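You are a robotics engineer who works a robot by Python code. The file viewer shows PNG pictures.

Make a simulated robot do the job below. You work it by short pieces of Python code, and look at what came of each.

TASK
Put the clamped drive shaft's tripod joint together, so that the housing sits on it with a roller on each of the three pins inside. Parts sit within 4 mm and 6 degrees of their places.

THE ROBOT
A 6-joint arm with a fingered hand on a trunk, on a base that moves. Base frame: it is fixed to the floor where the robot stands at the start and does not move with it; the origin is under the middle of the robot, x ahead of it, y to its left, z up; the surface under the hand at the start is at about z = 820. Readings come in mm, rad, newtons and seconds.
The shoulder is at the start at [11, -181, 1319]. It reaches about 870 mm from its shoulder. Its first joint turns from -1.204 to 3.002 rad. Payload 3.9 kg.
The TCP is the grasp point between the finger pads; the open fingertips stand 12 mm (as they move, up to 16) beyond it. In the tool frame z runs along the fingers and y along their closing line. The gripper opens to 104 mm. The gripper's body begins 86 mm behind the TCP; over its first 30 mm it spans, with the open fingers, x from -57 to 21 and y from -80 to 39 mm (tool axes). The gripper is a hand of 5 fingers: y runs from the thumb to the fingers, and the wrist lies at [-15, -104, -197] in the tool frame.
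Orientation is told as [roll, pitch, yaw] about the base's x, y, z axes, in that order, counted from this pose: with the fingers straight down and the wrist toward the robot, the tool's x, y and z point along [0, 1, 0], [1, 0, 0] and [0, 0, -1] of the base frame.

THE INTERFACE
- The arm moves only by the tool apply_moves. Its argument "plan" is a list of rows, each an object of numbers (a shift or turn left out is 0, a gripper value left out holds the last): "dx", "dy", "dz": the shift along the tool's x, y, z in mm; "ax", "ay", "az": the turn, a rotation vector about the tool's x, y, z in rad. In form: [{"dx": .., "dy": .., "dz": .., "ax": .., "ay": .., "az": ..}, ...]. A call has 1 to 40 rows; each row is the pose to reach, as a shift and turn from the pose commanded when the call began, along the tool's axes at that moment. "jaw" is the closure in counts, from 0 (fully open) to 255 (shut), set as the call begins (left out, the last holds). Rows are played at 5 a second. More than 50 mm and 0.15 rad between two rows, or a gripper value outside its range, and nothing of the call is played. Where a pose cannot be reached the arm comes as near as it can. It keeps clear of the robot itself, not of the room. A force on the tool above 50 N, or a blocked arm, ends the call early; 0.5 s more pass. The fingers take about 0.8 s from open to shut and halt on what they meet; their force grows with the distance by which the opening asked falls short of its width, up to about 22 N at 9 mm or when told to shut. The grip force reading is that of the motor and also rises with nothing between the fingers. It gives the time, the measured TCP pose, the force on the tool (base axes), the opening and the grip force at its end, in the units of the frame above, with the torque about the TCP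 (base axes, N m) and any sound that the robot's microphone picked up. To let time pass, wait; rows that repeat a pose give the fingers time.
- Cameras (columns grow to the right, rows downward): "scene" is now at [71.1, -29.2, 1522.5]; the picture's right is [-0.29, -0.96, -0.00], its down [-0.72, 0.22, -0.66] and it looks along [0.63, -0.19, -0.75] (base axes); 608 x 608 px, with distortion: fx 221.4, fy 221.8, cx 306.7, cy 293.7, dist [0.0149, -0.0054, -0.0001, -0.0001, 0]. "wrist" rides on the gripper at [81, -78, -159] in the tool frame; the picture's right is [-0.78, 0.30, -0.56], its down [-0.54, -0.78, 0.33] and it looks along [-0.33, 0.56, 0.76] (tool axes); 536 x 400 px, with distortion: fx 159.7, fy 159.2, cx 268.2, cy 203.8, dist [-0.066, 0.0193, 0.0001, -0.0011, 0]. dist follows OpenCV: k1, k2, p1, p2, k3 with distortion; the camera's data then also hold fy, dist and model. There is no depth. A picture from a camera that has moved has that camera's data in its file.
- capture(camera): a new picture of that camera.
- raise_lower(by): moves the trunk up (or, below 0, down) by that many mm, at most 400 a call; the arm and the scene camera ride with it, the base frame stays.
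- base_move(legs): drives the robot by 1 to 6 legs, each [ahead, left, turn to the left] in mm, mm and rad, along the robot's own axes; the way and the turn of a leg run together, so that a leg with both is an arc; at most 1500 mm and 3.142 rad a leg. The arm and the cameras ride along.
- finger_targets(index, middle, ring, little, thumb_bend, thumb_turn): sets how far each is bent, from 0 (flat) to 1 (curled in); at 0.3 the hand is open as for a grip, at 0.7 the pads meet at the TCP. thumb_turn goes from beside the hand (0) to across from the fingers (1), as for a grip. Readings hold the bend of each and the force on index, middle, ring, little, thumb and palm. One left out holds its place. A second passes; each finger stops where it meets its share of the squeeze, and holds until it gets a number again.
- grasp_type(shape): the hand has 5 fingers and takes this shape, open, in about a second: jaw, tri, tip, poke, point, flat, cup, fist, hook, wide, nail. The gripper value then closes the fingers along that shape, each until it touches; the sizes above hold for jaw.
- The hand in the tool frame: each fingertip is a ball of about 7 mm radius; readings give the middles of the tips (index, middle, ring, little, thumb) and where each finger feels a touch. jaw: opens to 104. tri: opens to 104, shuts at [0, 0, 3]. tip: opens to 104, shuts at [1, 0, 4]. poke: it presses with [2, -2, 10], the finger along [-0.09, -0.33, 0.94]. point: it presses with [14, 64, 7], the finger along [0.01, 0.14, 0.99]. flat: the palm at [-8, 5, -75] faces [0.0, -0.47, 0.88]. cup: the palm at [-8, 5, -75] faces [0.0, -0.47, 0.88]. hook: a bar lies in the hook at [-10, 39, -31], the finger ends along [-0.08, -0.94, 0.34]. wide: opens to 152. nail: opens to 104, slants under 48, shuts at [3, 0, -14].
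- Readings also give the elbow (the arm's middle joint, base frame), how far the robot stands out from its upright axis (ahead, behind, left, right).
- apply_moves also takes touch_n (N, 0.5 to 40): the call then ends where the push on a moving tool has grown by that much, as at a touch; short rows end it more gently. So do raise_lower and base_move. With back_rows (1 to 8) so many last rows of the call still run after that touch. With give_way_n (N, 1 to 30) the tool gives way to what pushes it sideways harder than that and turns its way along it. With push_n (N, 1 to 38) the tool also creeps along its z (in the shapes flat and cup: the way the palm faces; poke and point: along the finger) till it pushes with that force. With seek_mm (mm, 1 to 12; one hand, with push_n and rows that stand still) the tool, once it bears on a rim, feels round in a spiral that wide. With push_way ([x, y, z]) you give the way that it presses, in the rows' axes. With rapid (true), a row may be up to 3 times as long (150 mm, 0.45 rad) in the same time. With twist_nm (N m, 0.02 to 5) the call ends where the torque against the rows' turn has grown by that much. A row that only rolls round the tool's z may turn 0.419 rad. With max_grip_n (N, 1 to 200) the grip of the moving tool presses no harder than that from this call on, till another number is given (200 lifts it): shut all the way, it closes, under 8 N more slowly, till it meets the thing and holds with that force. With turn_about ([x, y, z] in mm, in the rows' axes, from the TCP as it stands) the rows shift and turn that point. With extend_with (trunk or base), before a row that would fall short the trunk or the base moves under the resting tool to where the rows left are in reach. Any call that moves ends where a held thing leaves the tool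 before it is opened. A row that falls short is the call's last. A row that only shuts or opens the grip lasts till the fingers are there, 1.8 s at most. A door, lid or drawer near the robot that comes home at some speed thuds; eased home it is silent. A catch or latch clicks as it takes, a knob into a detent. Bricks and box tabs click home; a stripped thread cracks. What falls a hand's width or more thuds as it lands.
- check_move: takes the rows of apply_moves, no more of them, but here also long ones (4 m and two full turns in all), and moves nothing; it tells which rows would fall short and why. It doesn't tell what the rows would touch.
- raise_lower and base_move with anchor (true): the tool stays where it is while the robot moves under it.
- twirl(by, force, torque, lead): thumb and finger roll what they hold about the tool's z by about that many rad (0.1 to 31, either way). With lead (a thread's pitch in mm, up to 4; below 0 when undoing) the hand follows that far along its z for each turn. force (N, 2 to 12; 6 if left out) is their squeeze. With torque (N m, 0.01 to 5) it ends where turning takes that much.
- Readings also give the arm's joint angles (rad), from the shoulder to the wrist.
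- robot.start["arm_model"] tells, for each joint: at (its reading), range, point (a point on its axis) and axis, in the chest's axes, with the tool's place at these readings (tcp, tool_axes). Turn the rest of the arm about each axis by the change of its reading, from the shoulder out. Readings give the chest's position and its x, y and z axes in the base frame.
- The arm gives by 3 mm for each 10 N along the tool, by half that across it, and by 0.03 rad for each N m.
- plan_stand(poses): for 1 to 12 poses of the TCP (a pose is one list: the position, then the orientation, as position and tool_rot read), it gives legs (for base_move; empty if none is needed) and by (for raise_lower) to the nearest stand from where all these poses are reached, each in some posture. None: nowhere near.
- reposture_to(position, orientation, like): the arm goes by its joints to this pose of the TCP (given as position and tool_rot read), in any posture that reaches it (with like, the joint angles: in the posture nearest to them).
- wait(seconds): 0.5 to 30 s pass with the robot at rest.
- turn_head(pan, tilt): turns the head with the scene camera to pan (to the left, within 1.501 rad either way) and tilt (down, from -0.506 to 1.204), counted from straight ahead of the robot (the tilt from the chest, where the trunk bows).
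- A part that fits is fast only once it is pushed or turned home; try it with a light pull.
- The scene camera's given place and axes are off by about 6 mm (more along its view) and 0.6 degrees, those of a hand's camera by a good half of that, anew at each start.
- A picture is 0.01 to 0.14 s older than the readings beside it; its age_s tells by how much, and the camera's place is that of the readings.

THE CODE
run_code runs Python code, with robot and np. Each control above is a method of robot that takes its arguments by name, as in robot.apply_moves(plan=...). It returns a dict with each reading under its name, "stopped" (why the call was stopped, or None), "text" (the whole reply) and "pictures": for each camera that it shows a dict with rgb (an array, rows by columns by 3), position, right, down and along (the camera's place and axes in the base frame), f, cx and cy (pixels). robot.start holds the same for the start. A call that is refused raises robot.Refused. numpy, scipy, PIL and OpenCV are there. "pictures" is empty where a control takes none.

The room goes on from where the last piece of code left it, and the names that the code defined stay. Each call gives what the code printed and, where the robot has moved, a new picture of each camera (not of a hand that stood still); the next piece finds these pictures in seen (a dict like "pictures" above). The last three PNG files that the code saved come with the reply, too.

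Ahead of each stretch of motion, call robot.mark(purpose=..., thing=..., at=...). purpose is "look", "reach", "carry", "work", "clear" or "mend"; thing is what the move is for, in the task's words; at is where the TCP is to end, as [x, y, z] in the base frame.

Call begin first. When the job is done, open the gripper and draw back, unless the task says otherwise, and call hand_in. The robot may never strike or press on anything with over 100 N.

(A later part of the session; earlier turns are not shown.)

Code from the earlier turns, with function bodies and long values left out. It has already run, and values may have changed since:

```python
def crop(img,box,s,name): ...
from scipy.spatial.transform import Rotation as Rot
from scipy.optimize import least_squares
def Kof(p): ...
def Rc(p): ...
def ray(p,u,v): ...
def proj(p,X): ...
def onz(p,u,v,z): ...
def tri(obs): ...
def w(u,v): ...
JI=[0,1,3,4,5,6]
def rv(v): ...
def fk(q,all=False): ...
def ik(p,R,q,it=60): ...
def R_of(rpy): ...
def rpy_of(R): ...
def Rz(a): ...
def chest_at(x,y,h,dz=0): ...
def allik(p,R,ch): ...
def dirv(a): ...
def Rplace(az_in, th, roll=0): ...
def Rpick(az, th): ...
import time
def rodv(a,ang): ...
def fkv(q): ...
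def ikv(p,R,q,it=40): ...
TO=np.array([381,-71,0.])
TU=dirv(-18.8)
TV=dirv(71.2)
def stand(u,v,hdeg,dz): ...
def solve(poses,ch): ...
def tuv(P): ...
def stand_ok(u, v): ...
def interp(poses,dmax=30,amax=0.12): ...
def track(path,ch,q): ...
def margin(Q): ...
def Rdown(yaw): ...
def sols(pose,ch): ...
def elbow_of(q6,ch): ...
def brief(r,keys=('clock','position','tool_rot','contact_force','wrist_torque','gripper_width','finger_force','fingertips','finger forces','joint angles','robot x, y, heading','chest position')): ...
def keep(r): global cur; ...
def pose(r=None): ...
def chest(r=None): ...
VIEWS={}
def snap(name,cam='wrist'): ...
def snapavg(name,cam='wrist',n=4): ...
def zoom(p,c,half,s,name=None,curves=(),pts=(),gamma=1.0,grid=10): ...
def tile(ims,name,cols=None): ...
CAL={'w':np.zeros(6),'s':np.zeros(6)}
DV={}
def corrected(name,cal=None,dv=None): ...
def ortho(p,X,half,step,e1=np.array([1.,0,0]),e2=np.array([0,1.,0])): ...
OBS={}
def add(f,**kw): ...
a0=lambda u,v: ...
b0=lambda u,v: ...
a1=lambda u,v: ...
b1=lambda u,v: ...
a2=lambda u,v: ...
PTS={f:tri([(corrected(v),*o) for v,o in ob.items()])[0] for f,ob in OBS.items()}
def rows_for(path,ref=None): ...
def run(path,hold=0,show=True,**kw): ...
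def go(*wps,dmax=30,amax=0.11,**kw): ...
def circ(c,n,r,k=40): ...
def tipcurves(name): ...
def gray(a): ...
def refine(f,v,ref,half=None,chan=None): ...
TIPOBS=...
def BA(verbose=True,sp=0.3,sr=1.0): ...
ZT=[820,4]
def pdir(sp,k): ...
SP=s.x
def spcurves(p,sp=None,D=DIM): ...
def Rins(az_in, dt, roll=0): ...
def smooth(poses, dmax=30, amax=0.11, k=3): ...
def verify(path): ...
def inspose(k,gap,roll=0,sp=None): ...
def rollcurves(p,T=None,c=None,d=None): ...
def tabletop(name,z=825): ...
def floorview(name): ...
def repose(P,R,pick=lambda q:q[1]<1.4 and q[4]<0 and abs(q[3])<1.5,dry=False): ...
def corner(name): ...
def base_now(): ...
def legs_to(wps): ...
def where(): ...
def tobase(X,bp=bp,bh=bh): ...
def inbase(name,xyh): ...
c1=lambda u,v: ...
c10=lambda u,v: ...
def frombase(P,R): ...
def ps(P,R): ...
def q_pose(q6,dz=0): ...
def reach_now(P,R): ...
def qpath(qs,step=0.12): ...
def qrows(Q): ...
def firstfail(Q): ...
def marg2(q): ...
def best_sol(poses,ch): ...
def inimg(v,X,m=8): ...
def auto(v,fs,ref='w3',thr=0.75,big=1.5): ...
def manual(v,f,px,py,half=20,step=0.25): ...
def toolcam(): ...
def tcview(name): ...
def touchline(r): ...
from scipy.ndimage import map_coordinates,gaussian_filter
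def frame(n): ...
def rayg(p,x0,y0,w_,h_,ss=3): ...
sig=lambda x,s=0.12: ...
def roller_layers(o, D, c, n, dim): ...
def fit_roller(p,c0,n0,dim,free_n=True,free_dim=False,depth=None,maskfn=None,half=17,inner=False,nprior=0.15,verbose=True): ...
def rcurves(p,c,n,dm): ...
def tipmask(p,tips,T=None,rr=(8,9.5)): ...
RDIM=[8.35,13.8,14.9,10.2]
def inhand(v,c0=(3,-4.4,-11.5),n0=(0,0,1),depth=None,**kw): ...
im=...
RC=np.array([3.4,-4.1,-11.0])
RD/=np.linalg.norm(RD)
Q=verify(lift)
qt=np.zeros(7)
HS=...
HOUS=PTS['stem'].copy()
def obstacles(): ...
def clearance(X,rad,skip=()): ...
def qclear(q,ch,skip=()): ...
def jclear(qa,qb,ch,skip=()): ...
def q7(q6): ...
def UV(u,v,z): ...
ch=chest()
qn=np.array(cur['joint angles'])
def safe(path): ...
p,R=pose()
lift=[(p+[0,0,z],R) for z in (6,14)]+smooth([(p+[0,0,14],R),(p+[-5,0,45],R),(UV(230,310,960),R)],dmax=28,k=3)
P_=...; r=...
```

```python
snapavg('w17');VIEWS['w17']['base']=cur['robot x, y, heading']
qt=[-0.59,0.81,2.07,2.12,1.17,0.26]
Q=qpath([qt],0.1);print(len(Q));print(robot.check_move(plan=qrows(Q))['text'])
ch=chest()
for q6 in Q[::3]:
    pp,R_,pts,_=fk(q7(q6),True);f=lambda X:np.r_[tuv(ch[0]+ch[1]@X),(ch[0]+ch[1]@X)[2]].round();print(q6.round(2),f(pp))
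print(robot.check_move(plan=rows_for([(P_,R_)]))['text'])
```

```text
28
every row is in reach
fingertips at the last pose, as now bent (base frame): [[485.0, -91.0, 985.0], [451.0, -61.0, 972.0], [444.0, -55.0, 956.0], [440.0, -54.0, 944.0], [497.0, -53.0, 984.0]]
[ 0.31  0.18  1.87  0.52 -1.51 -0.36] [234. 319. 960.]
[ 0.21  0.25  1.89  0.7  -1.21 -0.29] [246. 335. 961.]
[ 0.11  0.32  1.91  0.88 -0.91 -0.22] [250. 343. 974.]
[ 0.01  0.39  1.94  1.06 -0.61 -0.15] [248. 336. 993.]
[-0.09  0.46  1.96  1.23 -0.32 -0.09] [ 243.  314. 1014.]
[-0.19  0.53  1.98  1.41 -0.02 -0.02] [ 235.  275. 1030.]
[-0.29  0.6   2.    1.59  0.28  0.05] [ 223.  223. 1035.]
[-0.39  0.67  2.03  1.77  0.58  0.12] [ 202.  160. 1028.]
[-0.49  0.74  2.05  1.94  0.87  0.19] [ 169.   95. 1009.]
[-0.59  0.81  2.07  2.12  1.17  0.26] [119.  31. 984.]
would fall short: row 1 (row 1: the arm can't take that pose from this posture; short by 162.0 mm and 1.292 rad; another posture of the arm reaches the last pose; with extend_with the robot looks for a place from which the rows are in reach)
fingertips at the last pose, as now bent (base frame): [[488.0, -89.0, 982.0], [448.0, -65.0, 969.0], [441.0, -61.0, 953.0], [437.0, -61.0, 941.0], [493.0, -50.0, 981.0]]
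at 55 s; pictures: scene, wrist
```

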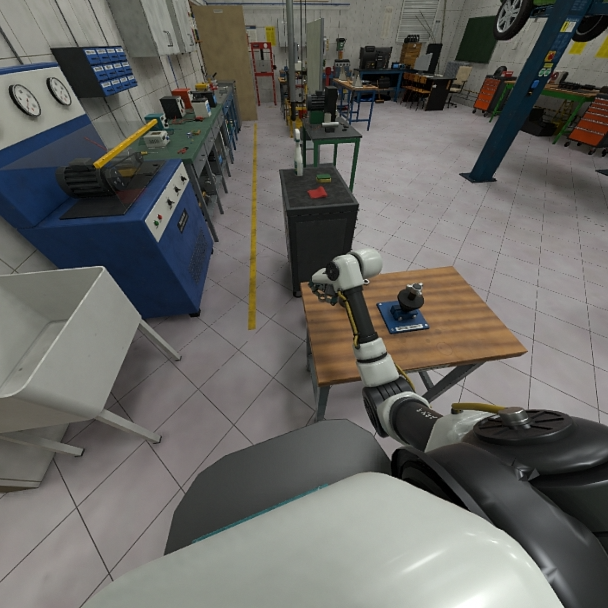

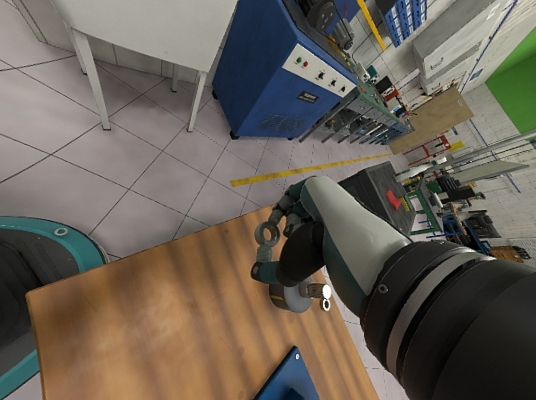

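```python
def qease(qs,step=0.11,k=3):
    Q=np.array(qpath(qs,step));qa=np.array(cur['joint angles'])[JI]
    Y=np.r_[[qa]*(k-1),Q,[Q[-1]]*(k-1)];return [Y[i:i+k].mean(0) for i in range(len(Y)-k+1)]
def steps(rows):
    X=np.array([[0]*6]+[[r_.get(k,0) for k in ('dx','dy','dz','ax','ay','az')] for r_ in rows]);Rr=Rot.from_rotvec(X[:,3:])
    return np.linalg.norm(np.diff(X[:,:3],axis=0),axis=1).max().round(1),(Rr[1:]*Rr[:-1].inv()).magnitude().max().round(3),len(rows)
def runrows(rows,**kw):
    t=robot.check_move(plan=rows)['text'];print(steps(rows))
    if not t.startswith('every row'): raise RuntimeError(t)
    r=keep(robot.apply_moves(plan=rows,**kw));brief(r);print(touchline(r));return r
r=runrows(qrows(qease([qt],0.11)))
snapavg('w18');snapavg('s18','scene')
c,n,im=inhand('w18',RC,RD);im.save('b.png')
p=corrected('w18');zoom(p,proj(p,SP[:3]-[0,0,15])[0],45,12,'a.png',curves=spcurves(p))
```

```text
(np.float64(30.3), np.float64(0.108), 28)
stopped: None | clock: 61.3 | position: [503.6, -81.0, 980.1] | tool_rot: [1.594, -0.002, -1.904] | contact_force: [0.5, -0.6, -0.6] | wrist_torque: [-0.02, 0.03, -0.02] | gripper_width: 22.4 | finger_force: 4.9 | fingertips: [[2.8, 14.9, -13.2], [-8.9, -3.0, -56.9], [-24.2, -4.8, -63.6], [-37.1, -6.1, -70.4], [1.7, -23.3, -13.6]] | finger forces: [5.1, 0.1, 0.1, 0.1, 5.1, 0.1] | joint angles: [-0.583, 0.791, 0.0, 2.073, 2.107, 1.169, 0.243] | robot x, y, heading: [239.6, 455.9, -0.176] | chest position: [208.8, 455.9, 1318.9]
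['gripper_width: 22.4', 'finger_force: 4.9', 'finger forces: [5.1, 0.1, 0.1, 0.1, 5.1, 0.1]', 'fingertips: [[2.8, 14.9, -13.2], [-8.9, -3.0, -56.9], [-24.2, -4.8, -63.6], [-37.1, -6.1, -70.4], [1.7, -23.3, -13.6]]', 'touch: [[3.0, 10.5, -11.8], -, -, -, [2.2, -19.7, -13.0]]']
roller [  3.63  -2.83 -10.69] [-0.003  0.02   1.   ] [ 8.35 13.8  14.9  10.2 ] cost 1307.2
at 61 s; pictures: scene, wrist, b.png, a.png
```

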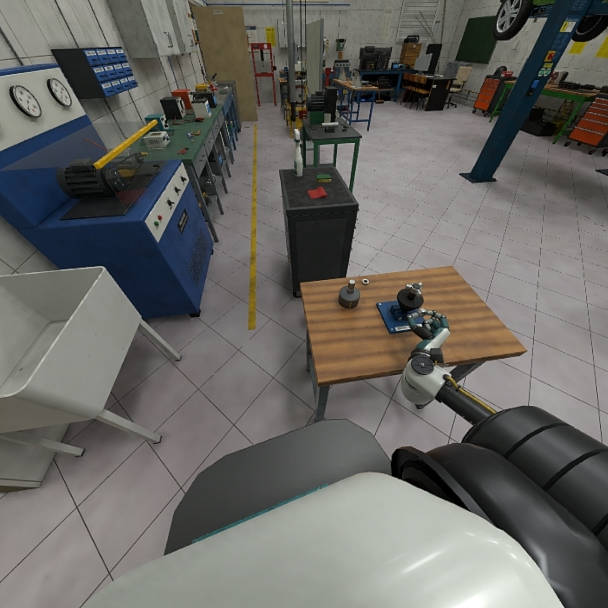

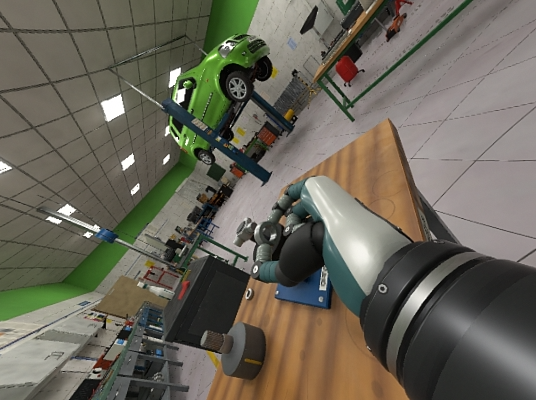

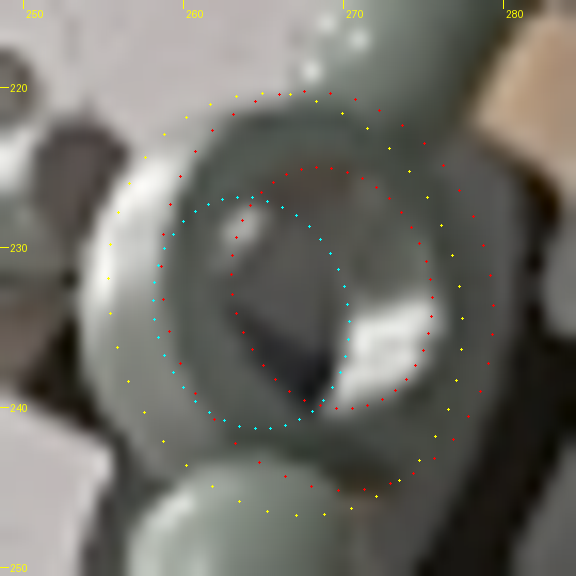

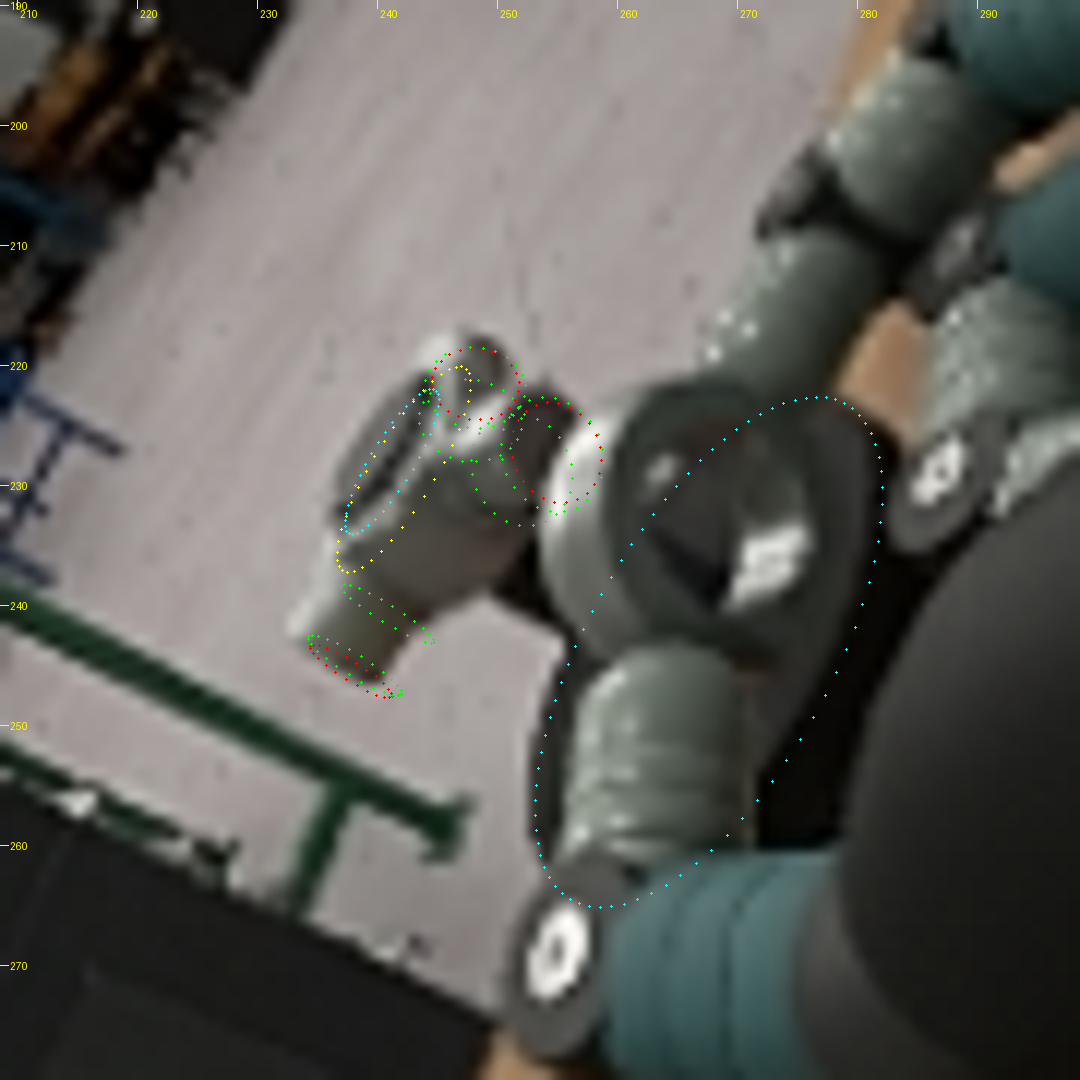

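```python
# spider params: x,y,z,phi,L,rp,rh,hh,zt,rt,bz,br
SM=np.r_[SP[:5],7.9,16.3,10,13.3,10.5,-45.5,42]
EZ=np.array([0,0,1.])
def sdf_cyl(X,c,d,r,a,b):
    t=(X-c)@d;rr=np.linalg.norm(X-c-t[...,None]*d,axis=-1);return np.maximum(rr-r,np.maximum(a-t,t-b))
MOUNTED=[]
def spider_sdf(X,m):
    c=m[:3];o=[sdf_cyl(X,c,EZ,m[6],-m[7],m[7]),sdf_cyl(X,c,EZ,11.5,m[10],m[8]-0.3),sdf_cyl(X,c,EZ,m[11]-0.3,m[10]-8,m[10])]
    for k in range(3):
        d=pdir(m,k);o+=[sdf_cyl(X,c,d,m[5]-0.5,0,m[4]-0.5),sdf_cyl(X,c,d,10,0,18.5)]
    return np.min(o,0)
def spider_pts(m,o):
    # model edge points and their 3D tangents, as seen from o
    c=m[:3];P=[];T=[];K=[]
    def circle(cc,n,r,k,tag):
        a,b,n=frame(n);t=np.linspace(0,2*np.pi,k,endpoint=False)[:,None];P.append(cc+r*(np.cos(t)*a+np.sin(t)*b));T.append(-np.sin(t)*a+np.cos(t)*b);K.extend([tag]*k)
    def sil(cc,d,r,t0,t1,k,tag):
        v=o-cc;v=v-d*(v@d);D=np.linalg.norm(v);v/=D;s_=np.cross(d,v);ca=r/D
        for sg in (1,-1): P.append(cc+r*(ca*v+sg*np.sqrt(1-ca*ca)*s_)+np.linspace(t0,t1,k)[:,None]*d);T.append(np.tile(d,(k,1)));K.extend([tag]*k)
    for k in range(3):
        d=pdir(m,k);sil(c,d,m[5],21.5,27,4,k);circle(c+(m[4]-0.3)*d,d,m[5]-0.5,24,k)
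    circle(c+m[8]*EZ,EZ,m[9],32,3);circle(c+m[10]*EZ,EZ,m[11],64,4);circle(c-m[7]*EZ,EZ,m[6]-0.4,36,5);sil(c,EZ,m[6],-7,7,5,5)
    return np.concatenate(P),np.concatenate(T),np.array(K)
def hand_occ(p,X,extra=()):
    if 'tcp' not in p: return np.zeros(len(X),bool)
    P,R=p['tcp'];o=p['position'];D=X-o;Ln=np.linalg.norm(D,axis=1);D=D/Ln[:,None]
    S=[np.r_[P+R@h[:3],h[3]+2] for h in HS[5:24]]+[np.r_[P+R@np.array(p['tips'][i]),10] for i in range(5)]+[np.r_[P+R@np.array(e[:3]),e[3]] for e in extra]
    t=np.array(p['tips']);
    for i,b_ in ((0,[0,42,-45]),(4,[0,-50,-25])):
        for a in (0.33,0.66,1): S.append(np.r_[P+R@(t[i]*(1-a)+np.array(b_)*a),12])
    occ=np.zeros(len(X),bool)
    for s_ in S:
        tt=D@(s_[:3]-o);dd=np.linalg.norm(o+D*tt[:,None]-s_[:3],axis=1);occ|=(dd<s_[3])&(tt<Ln+5)&(tt>0)
    return occ
def edge_search(p,uv,nn,rng_=1.5):
    I=p['rgb'].astype(float);I=np.sqrt(I/255)*255
    s=np.arange(-rng_-0.5,rng_+0.51,0.1);tt=np.c_[-nn[:,1],nn[:,0]];prof=0
    for w_ in (-0.6,0,0.6):
        Q=uv[:,None]+s[None,:,None]*nn[:,None]+w_*tt[:,None]
        prof=prof+np.stack([map_coordinates(I[...,k],[Q[...,1],Q[...,0]],order=3,mode='nearest') for k in range(3)],-1)/3
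    g=np.linalg.norm(prof[:,10:]-prof[:,:-10],axis=-1)/np.sqrt(3);sc=s[5:-5]
    j=(g*np.exp(-sc**2/(2*(rng_*1.2)**2))).argmax(1);ok=(j>0)&(j<g.shape[1]-1)
    for _ in range(6):
        jj=np.clip(j,1,g.shape[1]-2);i=np.arange(len(j));j=jj+np.argmax(np.stack([g[i,jj-1],g[i,jj],g[i,jj+1]],1),1)-1
    ok&=(j>0)&(j<g.shape[1]-1)
    return sc[j],g[np.arange(len(j)),j]*ok
EDG={};HELD={};ONPIN={}
def measure_edges(v,rng_=1.5):
    p=corrected(v);o=p['position'];X,T,K=spider_pts(SM,o)
    D=o-X;D/=np.linalg.norm(D,axis=1,keepdims=True)
    Y=X[:,None]+D[:,None]*np.arange(1.5,70,1.0)[None,:,None];vis=spider_sdf(Y,SM).min(1)>-0.25
    for k in ONPIN.get(v,()):
        vis&=(sdf_cyl(Y,SM[:3],pdir(SM,k),16.5,17.5,30).min(1)>0)&(K!=k)
    vis&=~hand_occ(p,X,[HELD[v]] if v in HELD else ())
    uv=proj(p,X);t=proj(p,X+T*0.2)-uv;t/=np.linalg.norm(t,axis=1,keepdims=True);nn=np.c_[-t[:,1],t[:,0]]
    h,w_=p['rgb'].shape[:2];vis&=(uv[:,0]>3)&(uv[:,0]<w_-4)&(uv[:,1]>3)&(uv[:,1]<h-4)
    i=np.where(vis)[0];off,g=edge_search(p,uv[i],nn[i],rng_);k=g>9
    EDG[v]=dict(i=i[k],uv=uv[i[k]]+off[k,None]*nn[i[k]],n=nn[i[k]],w=np.minimum(g[k]/30,1));return len(i[k])
SMP=np.r_[[1e3]*4,1,0.5,1,1,1,1,2,1];SM0=SM.copy()
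def BA(verbose=True,sp=0.8,sr=2.0,only=None):
    global SM,SP
    fs=list(OBS);vs=sorted({v for f in fs for v in OBS[f]}|set(EDG))
    x0=np.r_[CAL['w'],CAL['s'],SM,np.concatenate([DV.get(v,np.zeros(6)) for v in vs]),np.concatenate([PTS[f] for f in fs])]
    idx={v:[i for i,f in enumerate(fs) if v in OBS[f]] for v in vs};ob={v:np.array([OBS[fs[i]][v] for i in idx[v]]) for v in vs}
    def un(x): return {'w':x[:6],'s':x[6:12]},x[12:24],{v:x[24+6*i:30+6*i] for i,v in enumerate(vs)},x[24+6*len(vs):].reshape(-1,3)
    cache={}
    def vres(v,cal,m,dv,P):
        key=(cal[v[0]].tobytes(),m.tobytes() if v in EDG else 0,dv[v].tobytes(),P[idx[v]].tobytes())
        if v in cache and cache[v][0]==key: return cache[v][1]
        p=corrected(v,cal,dv);o=[dv[v]/[sp,sp,sp,sr,sr,sr]]
        if idx[v]: o.append((proj(p,P[idx[v]])-ob[v]).ravel()/0.25)
        if v in EDG and len(EDG[v]['i']):
            e=EDG[v];X=spider_pts(m,p['position'])[0][e['i']];o.append(((proj(p,X)-e['uv'])*e['n']).sum(1)*e['w']/0.45)
        o=np.concatenate(o);cache[v]=(key,o);return o
    def res(x):
        cal,m,dv,P=un(x);o=[cal['w']/[3,3,3,5,5,5],cal['s']/[5,5,8,7,7,7],(m-SM0)/SMP]+[vres(v,cal,m,dv,P) for v in vs]
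        for v,i,uv in TIPOBS:
            p=corrected(v,cal,{});T,R=p['tcp'];o.append((proj(p,T+R@p['tips'][i])[0]-uv)/0.7)
        z=lambda f:P[fs.index(f),2]
        o.append([(z('st1')-z('st2'))/0.2,(z('rR')-z('rF'))/0.3,(z('rL')-z('rF'))/0.3,(z('rF')-z('st1')-10)/0.7,(z('bnl')-z('bnr'))/0.2,(z('bfr')-z('bnr'))/0.2,(z('st1')-ZT[0])/ZT[1]])
        o.append((P[fs.index('top')]-m[:3]-m[8]*EZ)/0.4)
        return np.concatenate(o)
    s=least_squares(res,x0,loss='soft_l1',f_scale=1.5,x_scale='jac',max_nfev=15);cal,m,dv,P=un(s.x)
    CAL.update(cal);DV.update(dv);PTS.update({f:P[i] for i,f in enumerate(fs)});SM=m.copy();SP=m[:5].copy()
    sd=np.sqrt(np.diag(np.linalg.inv(s.jac.T@s.jac)))
    if verbose: print('cal',CAL['w'].round(2),'sd',sd[:6].round(1),'\nspider',SM.round(2),'sd',sd[12:17].round(2),'cost',round(s.cost,1))
def showfit(v,half=None,s_=None,extra=(),center=None,gamma=0.7):
    p=corrected(v);X,T,K=spider_pts(SM,p['position']);c=proj(p,SM[:3]-[0,0,8])[0] if center is None else center
    half=half or int(np.ptp(proj(p,X[K!=4]),axis=0).max()*0.75)+3;s_=s_ or max(4,300//half)
    cv=[(proj(p,X[EDG[v]['i']]),'red'),(EDG[v]['uv'],'cyan')] if v in EDG else [(proj(p,X),'red')]
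    return zoom(p,c,half,s_,curves=cv+list(extra),gamma=gamma)
ZT=[820,0.7];HELD['w18']=[3.4,-3,-11,17]
t=time.time()
for it,rg in enumerate((2.0,1.3,1.0)):
    print({v:measure_edges(v,rg) for v in ('w1','w2','w3','w7b','w8','w9','w11','w18')});BA()
print(time.time()-t,{k:v.round(1) for k,v in DV.items() if k in EDG})
tile([showfit(v) for v in ('w2','w7b','w8','w9','w11','w18')],'a.png',3)
```

```text
{'w1': 148, 'w2': 129, 'w3': 33, 'w7b': 143, 'w8': 150, 'w9': 157, 'w11': 148, 'w18': 94}
cal [-0.5  -0.77  1.16  2.52 11.27 -7.56] sd [0.5 0.4 0.8 1.3 1.4 1.6] 
spider [ 580.83 -142.22  973.7   161.33   29.93    7.56   16.95    9.     12.82   11.64  -45.54   42.79] sd [0.56 0.58 0.55 0.19 0.08] cost 584.2
{'w1': 150, 'w2': 129, 'w3': 33, 'w7b': 143, 'w8': 140, 'w9': 163, 'w11': 138, 'w18': 101}
cal [-0.88 -0.75  0.91  2.4  13.06 -7.57] sd [0.5 0.4 0.8 1.3 1.4 1.6] 
spider [ 580.77 -142.24  973.95  161.18   30.18    7.55   17.32    8.86   12.78   12.    -45.75   42.79] sd [0.56 0.58 0.55 0.19 0.08] cost 385.0
{'w1': 146, 'w2': 126, 'w3': 33, 'w7b': 140, 'w8': 136, 'w9': 150, 'w11': 130, 'w18': 98}
cal [-1.03 -0.87  0.75  1.77 13.65 -8.03] sd [0.5 0.4 0.8 1.4 1.4 1.6] 
spider [ 580.7  -142.15  974.    161.18   30.28    7.6    17.42    8.86   12.65   12.19  -45.88   42.75] sd [0.56 0.58 0.55 0.19 0.08] cost 253.5
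10.166107177734375 {'w1': array([ 0.8, -0.1, -0.8,  1.5, -0.9,  0.9]), 'w2': array([-0.1, -0.6, -0.6,  0.8,  0.2,  0.7]), 'w3': array([ 0.1, -0.2,  0.5,  0.5, -1. , -0.2]), 'w11': array([0. , 0.4, 1.2, 0.9, 0.8, 0.3]), 'w7b': array([ 0. ,  0.3,  0.6,  0.3, -0.1, -1.6]), 'w8': array([-0.3, -0.4, -0.1,  0.5,  1.4,  0. ]), 'w9': array([-0.4,  0.9, -0.2, -0.7,  1.3, -2.2]), 'w18': array([-0.2, -0.1, -2. , -1.3,  1. , -2.1])}
at 61 s; pictures: a.png
```

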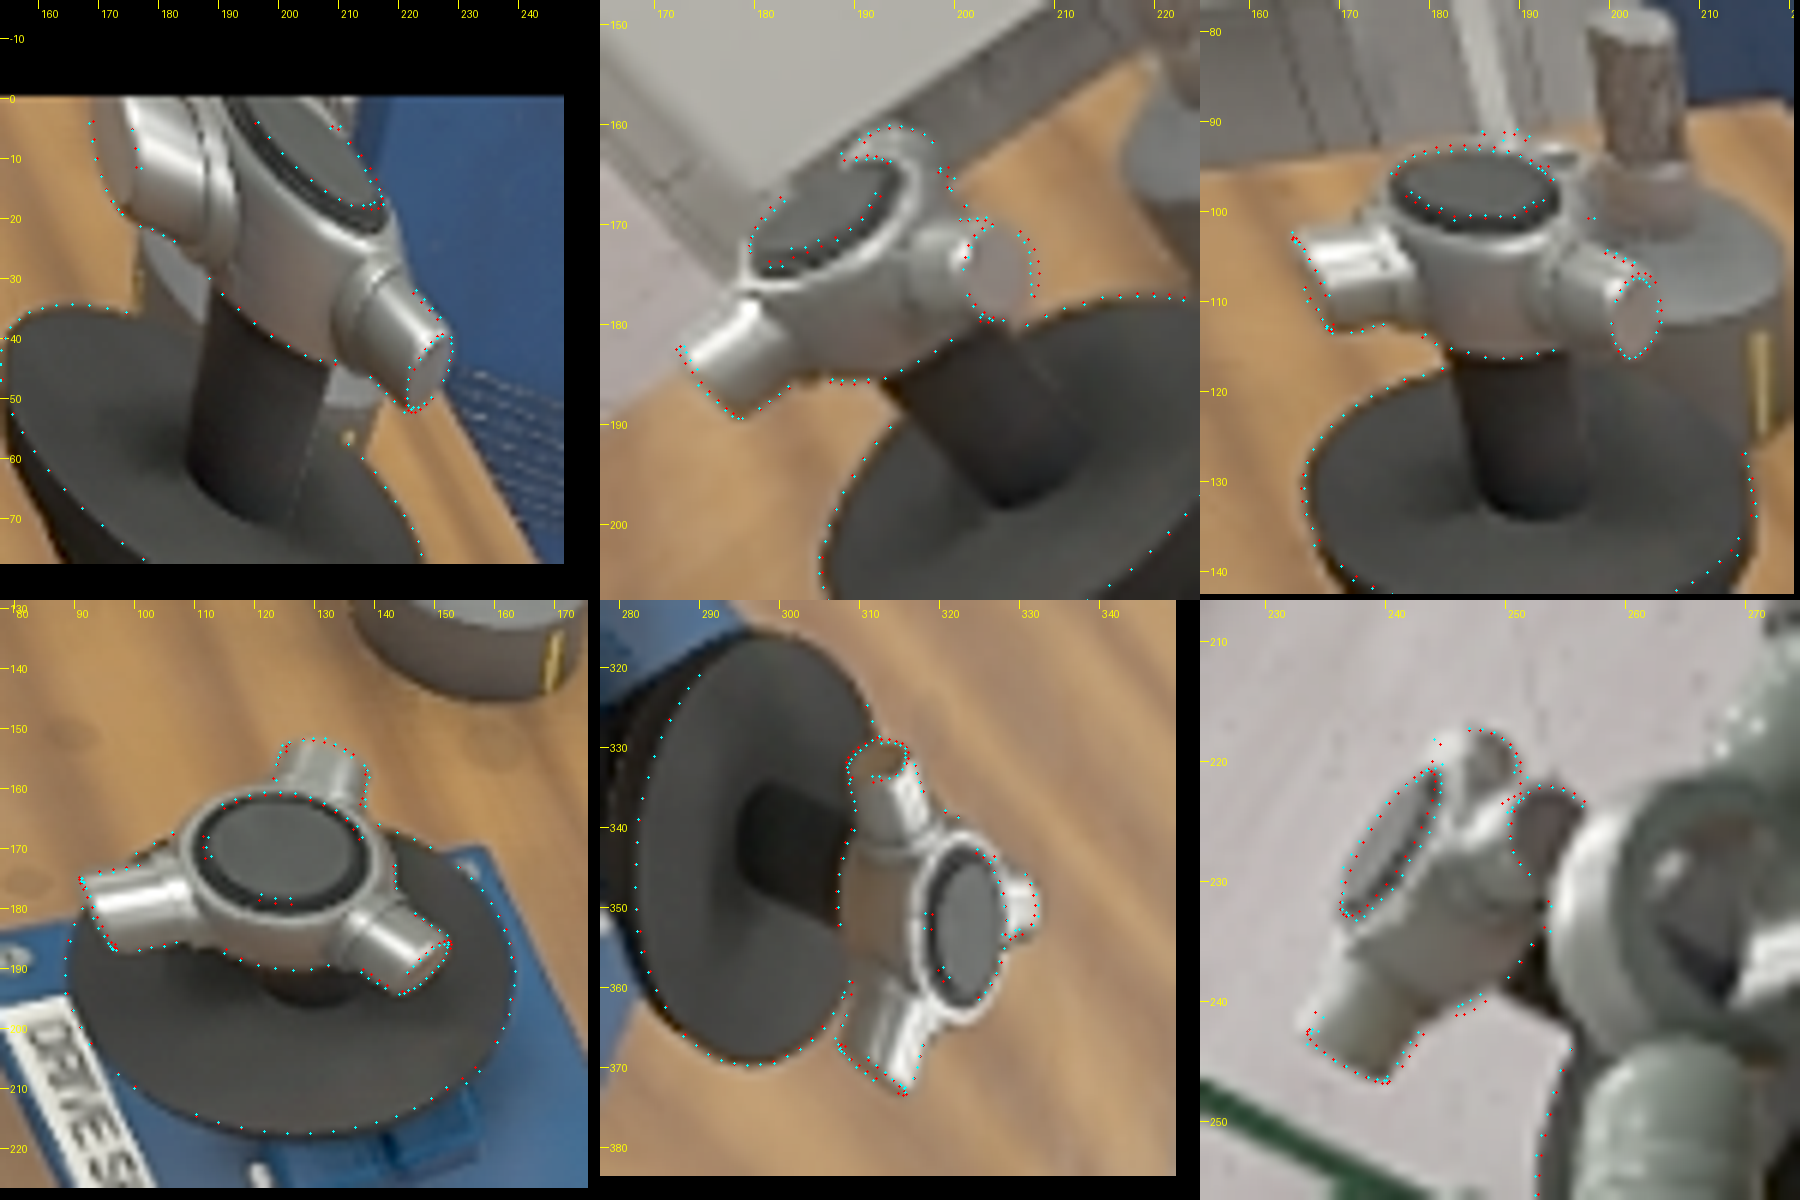

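```python
def spider_sdf(X,m):
    c=m[:3];o=[sdf_cyl(X,c,EZ,m[6],-m[7],m[7]-0.4),sdf_cyl(X,c,EZ,m[9]-0.1,0,m[8]-0.5),sdf_cyl(X,c,EZ,11.5,m[10],0),sdf_cyl(X,c,EZ,m[11]-0.3,m[10]-8,m[10])]
    for k in range(3):
        d=pdir(m,k);o+=[sdf_cyl(X,c,d,m[5]-0.5,0,m[4]-0.5),sdf_cyl(X,c,d,9.7,15,18.5)]
    return np.min(o,0)
def spider_pts(m,o):
    c=m[:3];P=[];T=[];K=[]
    def circle(cc,n,r,k,tag):
        a,b,n=frame(n);t=np.linspace(0,2*np.pi,k,endpoint=False)[:,None];P.append(cc+r*(np.cos(t)*a+np.sin(t)*b));T.append(-np.sin(t)*a+np.cos(t)*b);K.extend([tag]*k)
    def sil(cc,d,r,t0,t1,k,tag):
        v=o-cc;v=v-d*(v@d);D=np.linalg.norm(v);v/=D;s_=np.cross(d,v);ca=r/D
        for sg in (1,-1): P.append(cc+r*(ca*v+sg*np.sqrt(1-ca*ca)*s_)+np.linspace(t0,t1,k)[:,None]*d);T.append(np.tile(d,(k,1)));K.extend([tag]*k)
    for k in range(3):
        d=pdir(m,k);sil(c,d,m[5],21.5,27,4,k);circle(c+(m[4]-0.3)*d,d,m[5]-0.5,24,k)
    circle(c+m[7]*EZ,EZ,m[9],32,3);circle(c+m[10]*EZ,EZ,m[11],64,4);circle(c-m[7]*EZ,EZ,m[6]-0.4,36,5)
    return np.concatenate(P),np.concatenate(T),np.array(K)
SM[9]=13;SM[7]=9.3;SM[6]=17;SM0=SM.copy()
auto('w18',['rF','stem','bnl'],ref='w9')
for rg in (1.2,0.9):
    for v in EDG: measure_edges(v,rg)
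    BA()
print({k:v.round(1) for k,v in DV.items() if k in EDG})
def truepose(v):
    # tool pose implied by the corrected camera pose of view v
    p=corrected(v);q=corrected(v,dv={});P,R=VIEWS[v]['tcp'];dR=Rc(p).T@Rc(q)
    return p['position']+dR@(P-q['position']),dR@R
TC=toolcam();ims=[]
for v in ('w14','w16','w17','w18'):
    c,n,im=inhand(v,RC,RD);ims.append(im)
tile(ims,'b.png',2);showfit('w18').save('a.png');print(truepose('w18')[0],pose()[0])
```

```text
w18 rF [ 0.28 -0.2 ] 0.82
w18 stem [-0.13 -0.02] 0.78
w18 bnl [0.42 0.28] 0.92
cal [-0.74 -1.23  0.84  0.12 12.66 -7.83] sd [0.4 0.4 0.8 1.1 1.3 1.4] 
spider [ 580.74 -142.23  974.11  161.21   30.26    7.6    16.51    9.81   12.39   13.19  -46.05   42.76] sd [0.53 0.57 0.55 0.18 0.08] cost 240.6
cal [-0.66 -1.29  0.64 -0.14 12.43 -8.26] sd [0.4 0.4 0.8 1.1 1.3 1.4] 
spider [ 580.69 -142.08  974.19  161.31   30.28    7.61   16.37    9.94   12.3    13.34  -46.11   42.74] sd [0.53 0.56 0.55 0.19 0.08] cost 183.9
{'w1': array([ 1.2, -0.4, -1.1,  1.2, -1.2,  0.7]), 'w2': array([-0.1, -0.4, -1.1,  0.9,  0.8,  0.2]), 'w3': array([ 0. ,  0.1,  0.3,  0.9, -0.8, -0.5]), 'w11': array([0. , 0.4, 2.1, 0.8, 0.6, 0.4]), 'w7b': array([-0. ,  0.2,  0.8,  0.1,  0.2, -0.6]), 'w8': array([-0.4, -0.7,  0. ,  0.1,  1.5, -0.3]), 'w9': array([-0. ,  0.3, -0.2, -1.1,  1.1, -3.2]), 'w18': array([ 0.3,  0.2, -0.4, -1.7,  0.6, -0.6])}
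roller [  3.67  -4.32 -12.56] [ 0.008 -0.031  0.999] [ 8.35 13.8  14.9  10.2 ] cost 158.8
roller [  3.57  -4.15 -11.42] [-0.021 -0.008  1.   ] [ 8.35 13.8  14.9  10.2 ] cost 151.8
roller [  3.09  -3.44 -10.84] [-0.022  0.034  0.999] [ 8.35 13.8  14.9  10.2 ] cost 282.7
roller [  3.81  -3.13 -11.35] [-0.005  0.023  1.   ] [ 8.35 13.8  14.9  10.2 ] cost 1304.8
[503.417 -80.334 979.63 ] [503.6 -81.  980.1]
at 61 s; pictures: b.png, a.png
```

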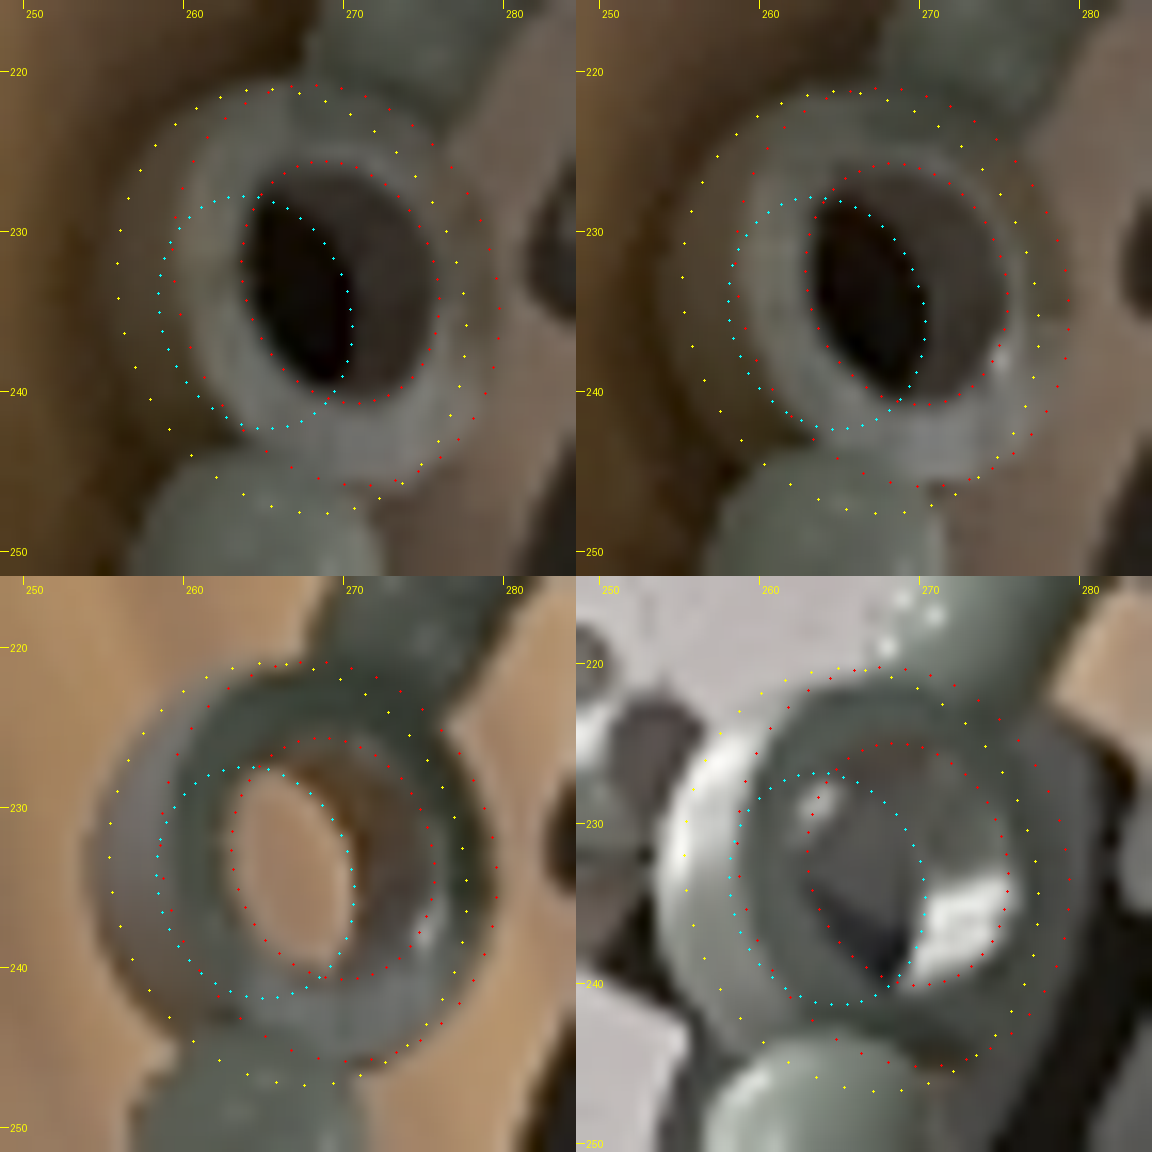

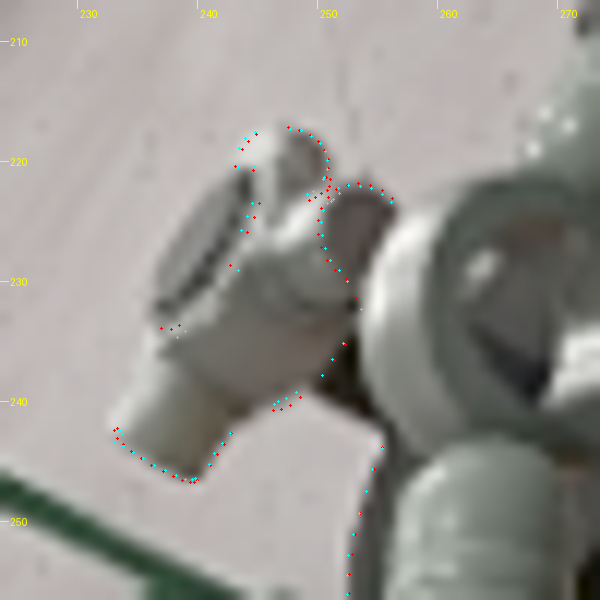

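```python
RC=np.array([3.4,-3.8,-11.2]);RD=np.array([-0.012,0.005,1.]);RD/=np.linalg.norm(RD)
T0=truepose('w18')
path=smooth([T0,inspose(0,28),inspose(0,9)],dmax=16,k=3)
r=runrows(rows_for(path+[path[-1]],ref=T0))
def register(v,held=True,onpin=(),feats=('rF','stem','bnl'),ref='w9',rgs=(1.8,1.1,0.9),full=False):
    if held: HELD[v]=[*RC,17]
    ONPIN[v]=onpin
    for f in feats:
        if inimg(v,PTS[f]) and not hand_occ(corrected(v),PTS[f][None])[0]: auto(v,[f],ref=ref,thr=0.78)
    for rg in rgs:
        n=measure_edges(v,rg);e=EDG[v];fs=[f for f in OBS if v in OBS[f]]
        def res(x):
            p=corrected(v,dv={v:x});X=spider_pts(SM,p['position'])[0][e['i']]
            return np.concatenate([x/[.8,.8,.8,2,2,2],((proj(p,X)-e['uv'])*e['n']).sum(1)*e['w']/0.45]+[(proj(p,PTS[f])[0]-OBS[f][v])/0.3 for f in fs])
        DV[v]=least_squares(res,DV.get(v,np.zeros(6)),loss='soft_l1',f_scale=1.5).x
    print(v,'edges',n,'dv',DV[v].round(1))
def relpin(v,k,c=None,d=None):
    # roller centre against pin k, in tool axes: lateral offset, gap, and axis error
    P,R=truepose(v);c=RC if c is None else c;d=RD if d is None else d
    e=R.T@(SP[:3]+SP[4]*pdir(SP,k)-P);a=-R.T@pdir(SP,k);t=(e-c)@a;off=e-a*t-c
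    print('pin end in tool',e.round(2),'axis',a.round(3),'| shift needed',off.round(2),'gap',round(t-5.1,2),'axis err',(a-d).round(3));return off,t-5.1,a
snapavg('w19');register('w19')
c,n,im=inhand('w19',RC,RD);relpin('w19',0)
P,R=truepose('w19')
tile([im,showfit('w19',half=30,s_=12,center=(258,232),extra=rcurves(corrected('w19'),P+R@RC,R@RD,RDIM))],'a.png')
```

```text
(np.float64(15.0), np.float64(0.004), 8)
stopped: None | clock: 63.6 | position: [547.3, -136.6, 973.1] | tool_rot: [1.582, 0.003, -1.894] | contact_force: [-0.1, 0.1, 0.4] | wrist_torque: [0.01, -0.01, -0.02] | gripper_width: 22.4 | finger_force: 5.3 | fingertips: [[2.8, 14.9, -13.2], [-8.9, -3.0, -56.9], [-24.2, -4.8, -63.6], [-37.1, -6.1, -70.4], [1.7, -23.3, -13.6]] | finger forces: [5.2, 0.1, 0.1, 0.0, 5.1, 0.0] | joint angles: [-0.401, 0.822, 0.0, 1.864, 2.192, 1.019, 0.246] | robot x, y, heading: [239.6, 455.9, -0.176] | chest position: [209.2, 455.6, 1318.9]
['gripper_width: 22.4', 'finger_force: 5.3', 'finger forces: [5.2, 0.1, 0.1, 0.0, 5.1, 0.0]', 'fingertips: [[2.8, 14.9, -13.2], [-8.9, -3.0, -56.9], [-24.2, -4.8, -63.6], [-37.1, -6.1, -70.4], [1.7, -23.3, -13.6]]', 'touch: [[3.6, 10.2, -11.9], -, -, -, [2.2, -19.4, -13.2]]']
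w19 rF [ 0.47 -0.96] 0.92
w19 stem [ 0.87 -1.74] 0.7
w19 edges 49 dv [-0.1  1.2 -0.2 -1.7 -0.9  1.2]
roller [  3.43  -3.02 -10.69] [-0.023 -0.039  0.999] [ 8.35 13.8  14.9  10.2 ] cost 1738.2
pin end in tool [ 1.52 -4.05  2.67] axis [-0.012  0.004  1.   ] | shift needed [-1.71 -0.31 -0.02] gap 8.79 axis err [-0.    -0.001  0.   ]
at 64 s; pictures: scene, wrist, a.png
```

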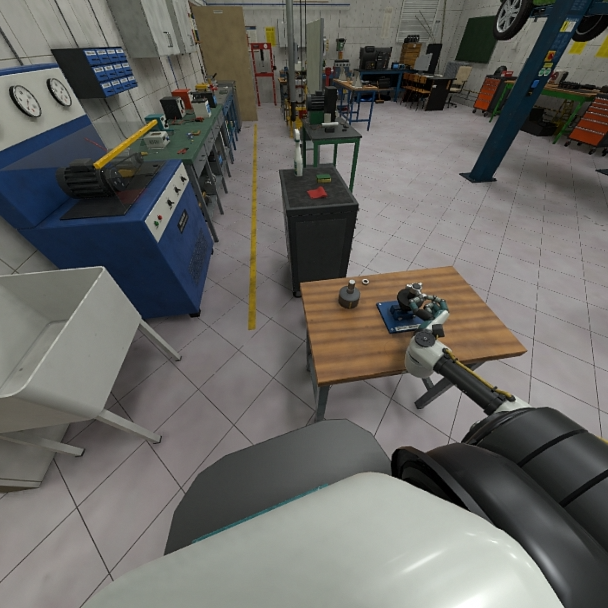

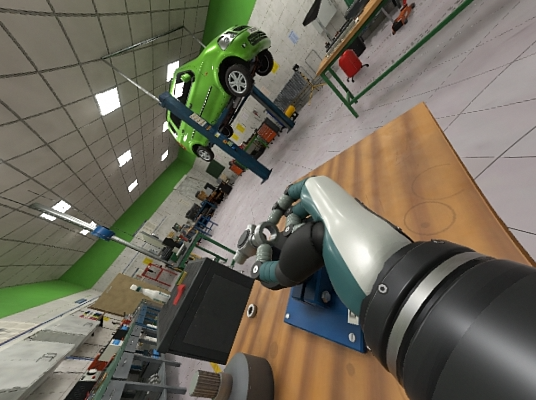

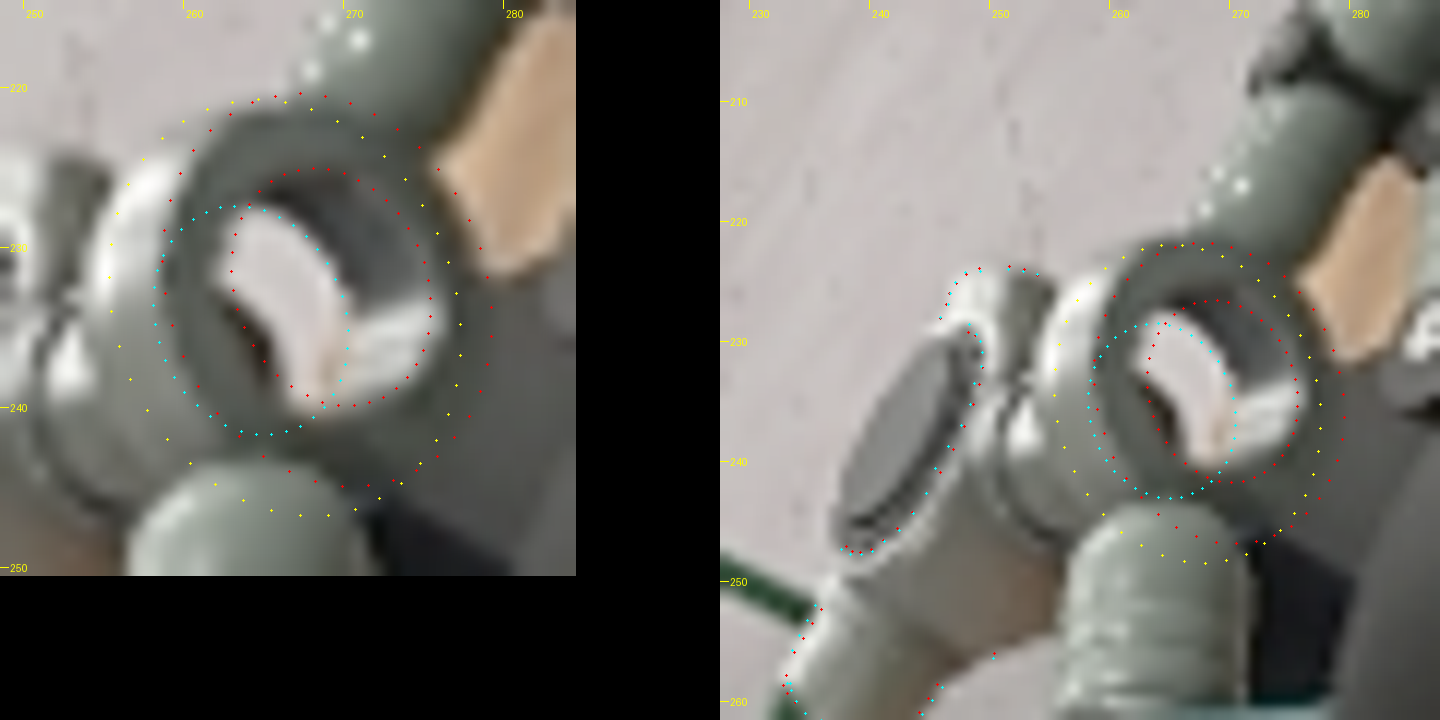

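```python
def roller_pts(c,n,o,dm=None):
    rb,rt,rm,h=dm if dm is not None else RE;a,b,n=frame(n);t=np.linspace(0,2*np.pi,48,endpoint=False)[:,None];e=np.cos(t)*a+np.sin(t)*b;T=-np.sin(t)*a+np.cos(t)*b
    v=(c-o)/np.linalg.norm(c-o);k=(rm-rt)/(h/2)**2
    z=np.clip(-(e@v)/(2*k*(n@v)),-h/2,h/2)[:,None]     # where the crowned rim is seen edge-on
    sil=c+z*n+(rm-k*z*z)*e
    P=np.r_[sil,c-n*(h/2-0.4)+rb*e,c+n*(h/2-0.4)+rb*e]
    q=P[96:];tt=((c-n*(h/2-0.4)-q)@n)/((o-q)@n);vis=np.r_[np.ones(96,bool),np.linalg.norm(q+(o-q)*tt[:,None]-(c-n*(h/2-0.4)),axis=1)<rb-1.2]
    return P,np.r_[T,T,T],vis
RE=np.array([8.3,13.8,15.0,10.3])
def edge_roller(p,c0,n0,mask=None,prior=None,rgs=(1.3,0.9,0.7),nsd=0.04,free_dim=False):
    a,b,n0=frame(n0);x=np.zeros(9);c0=np.array(c0,float)
    un=lambda x:(c0+x[:3],n0+a*x[3]*.05+b*x[4]*.05,RE+x[5:])
    for rg in rgs:
        c,n,dm=un(x);X,T,vis=roller_pts(c,n,p['position'],dm);uv=proj(p,X)
        t=np.concatenate([np.roll(u,-1,0)-np.roll(u,1,0) for u in np.split(uv,3)]);t/=np.linalg.norm(t,axis=1,keepdims=True);nn=np.c_[-t[:,1],t[:,0]]
        if mask is not None: vis&=~mask(uv[:,0],uv[:,1])
        i=np.where(vis)[0];off,g=edge_search(p,uv[i],nn[i],rg);k=g>9;i=i[k];m=uv[i]+off[k,None]*nn[i];w_=np.minimum(g[k]/35,1)
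        def res(x):
            c,n,dm=un(x);o=[((proj(p,roller_pts(c,n,p['position'],dm)[0][i])-m)*nn[i]).sum(1)*w_/0.35,x[3:5]*.05/nsd,x[5:]/(0.5 if free_dim else 1e-3),x[:3]/4]
            if prior is not None: o.append(prior(c))
            return np.concatenate(o)
        x=least_squares(res,x,loss='soft_l1').x
    c,n,dm=un(x);n=n/np.linalg.norm(n);print('roller',c.round(2),n.round(3),dm.round(2),len(i))
    return c,n,zoom(p,proj(p,c)[0],18,16,gamma=0.7,curves=[(proj(p,roller_pts(c,n,p['position'],dm)[0][i]),'red'),(m,'cyan')])
def inhand2(v,c0=None,n0=None,ref=None,sd=(0.6,0.5,0.6),**kw):
    p=tcview(v);ref=np.array(RREF if ref is None else ref)
    return edge_roller(p,RC if c0 is None else c0,RD if n0 is None else n0,tipmask(p,VIEWS[v]['tips'],rr=(7.5,9)),lambda c:(c-ref)/np.array(sd),**kw)
RREF=np.array([2.9,-4.4,-11.4]);ims=[]
for v in ('w14','w17','w18','w19'):
    c,n,im=inhand2(v,free_dim=True);ims.append(im)
tile(ims,'a.png',2)
```

```text
roller [  2.98  -3.53 -11.73] [ 0.016 -0.017  1.   ] [ 8.04 13.86 15.27 10.24] 90
roller [  3.38  -3.94 -11.35] [-0.026  0.041  0.999] [ 8.11 13.72 14.7   9.99] 88
roller [  3.41  -3.47 -11.53] [-0.017  0.105  0.994] [ 7.91 14.12 14.45 12.12] 67
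roller [  3.82  -3.81 -11.39] [-0.024 -0.014  1.   ] [ 8.65 13.62 14.54 11.02] 75
at 64 s; pictures: a.png
```

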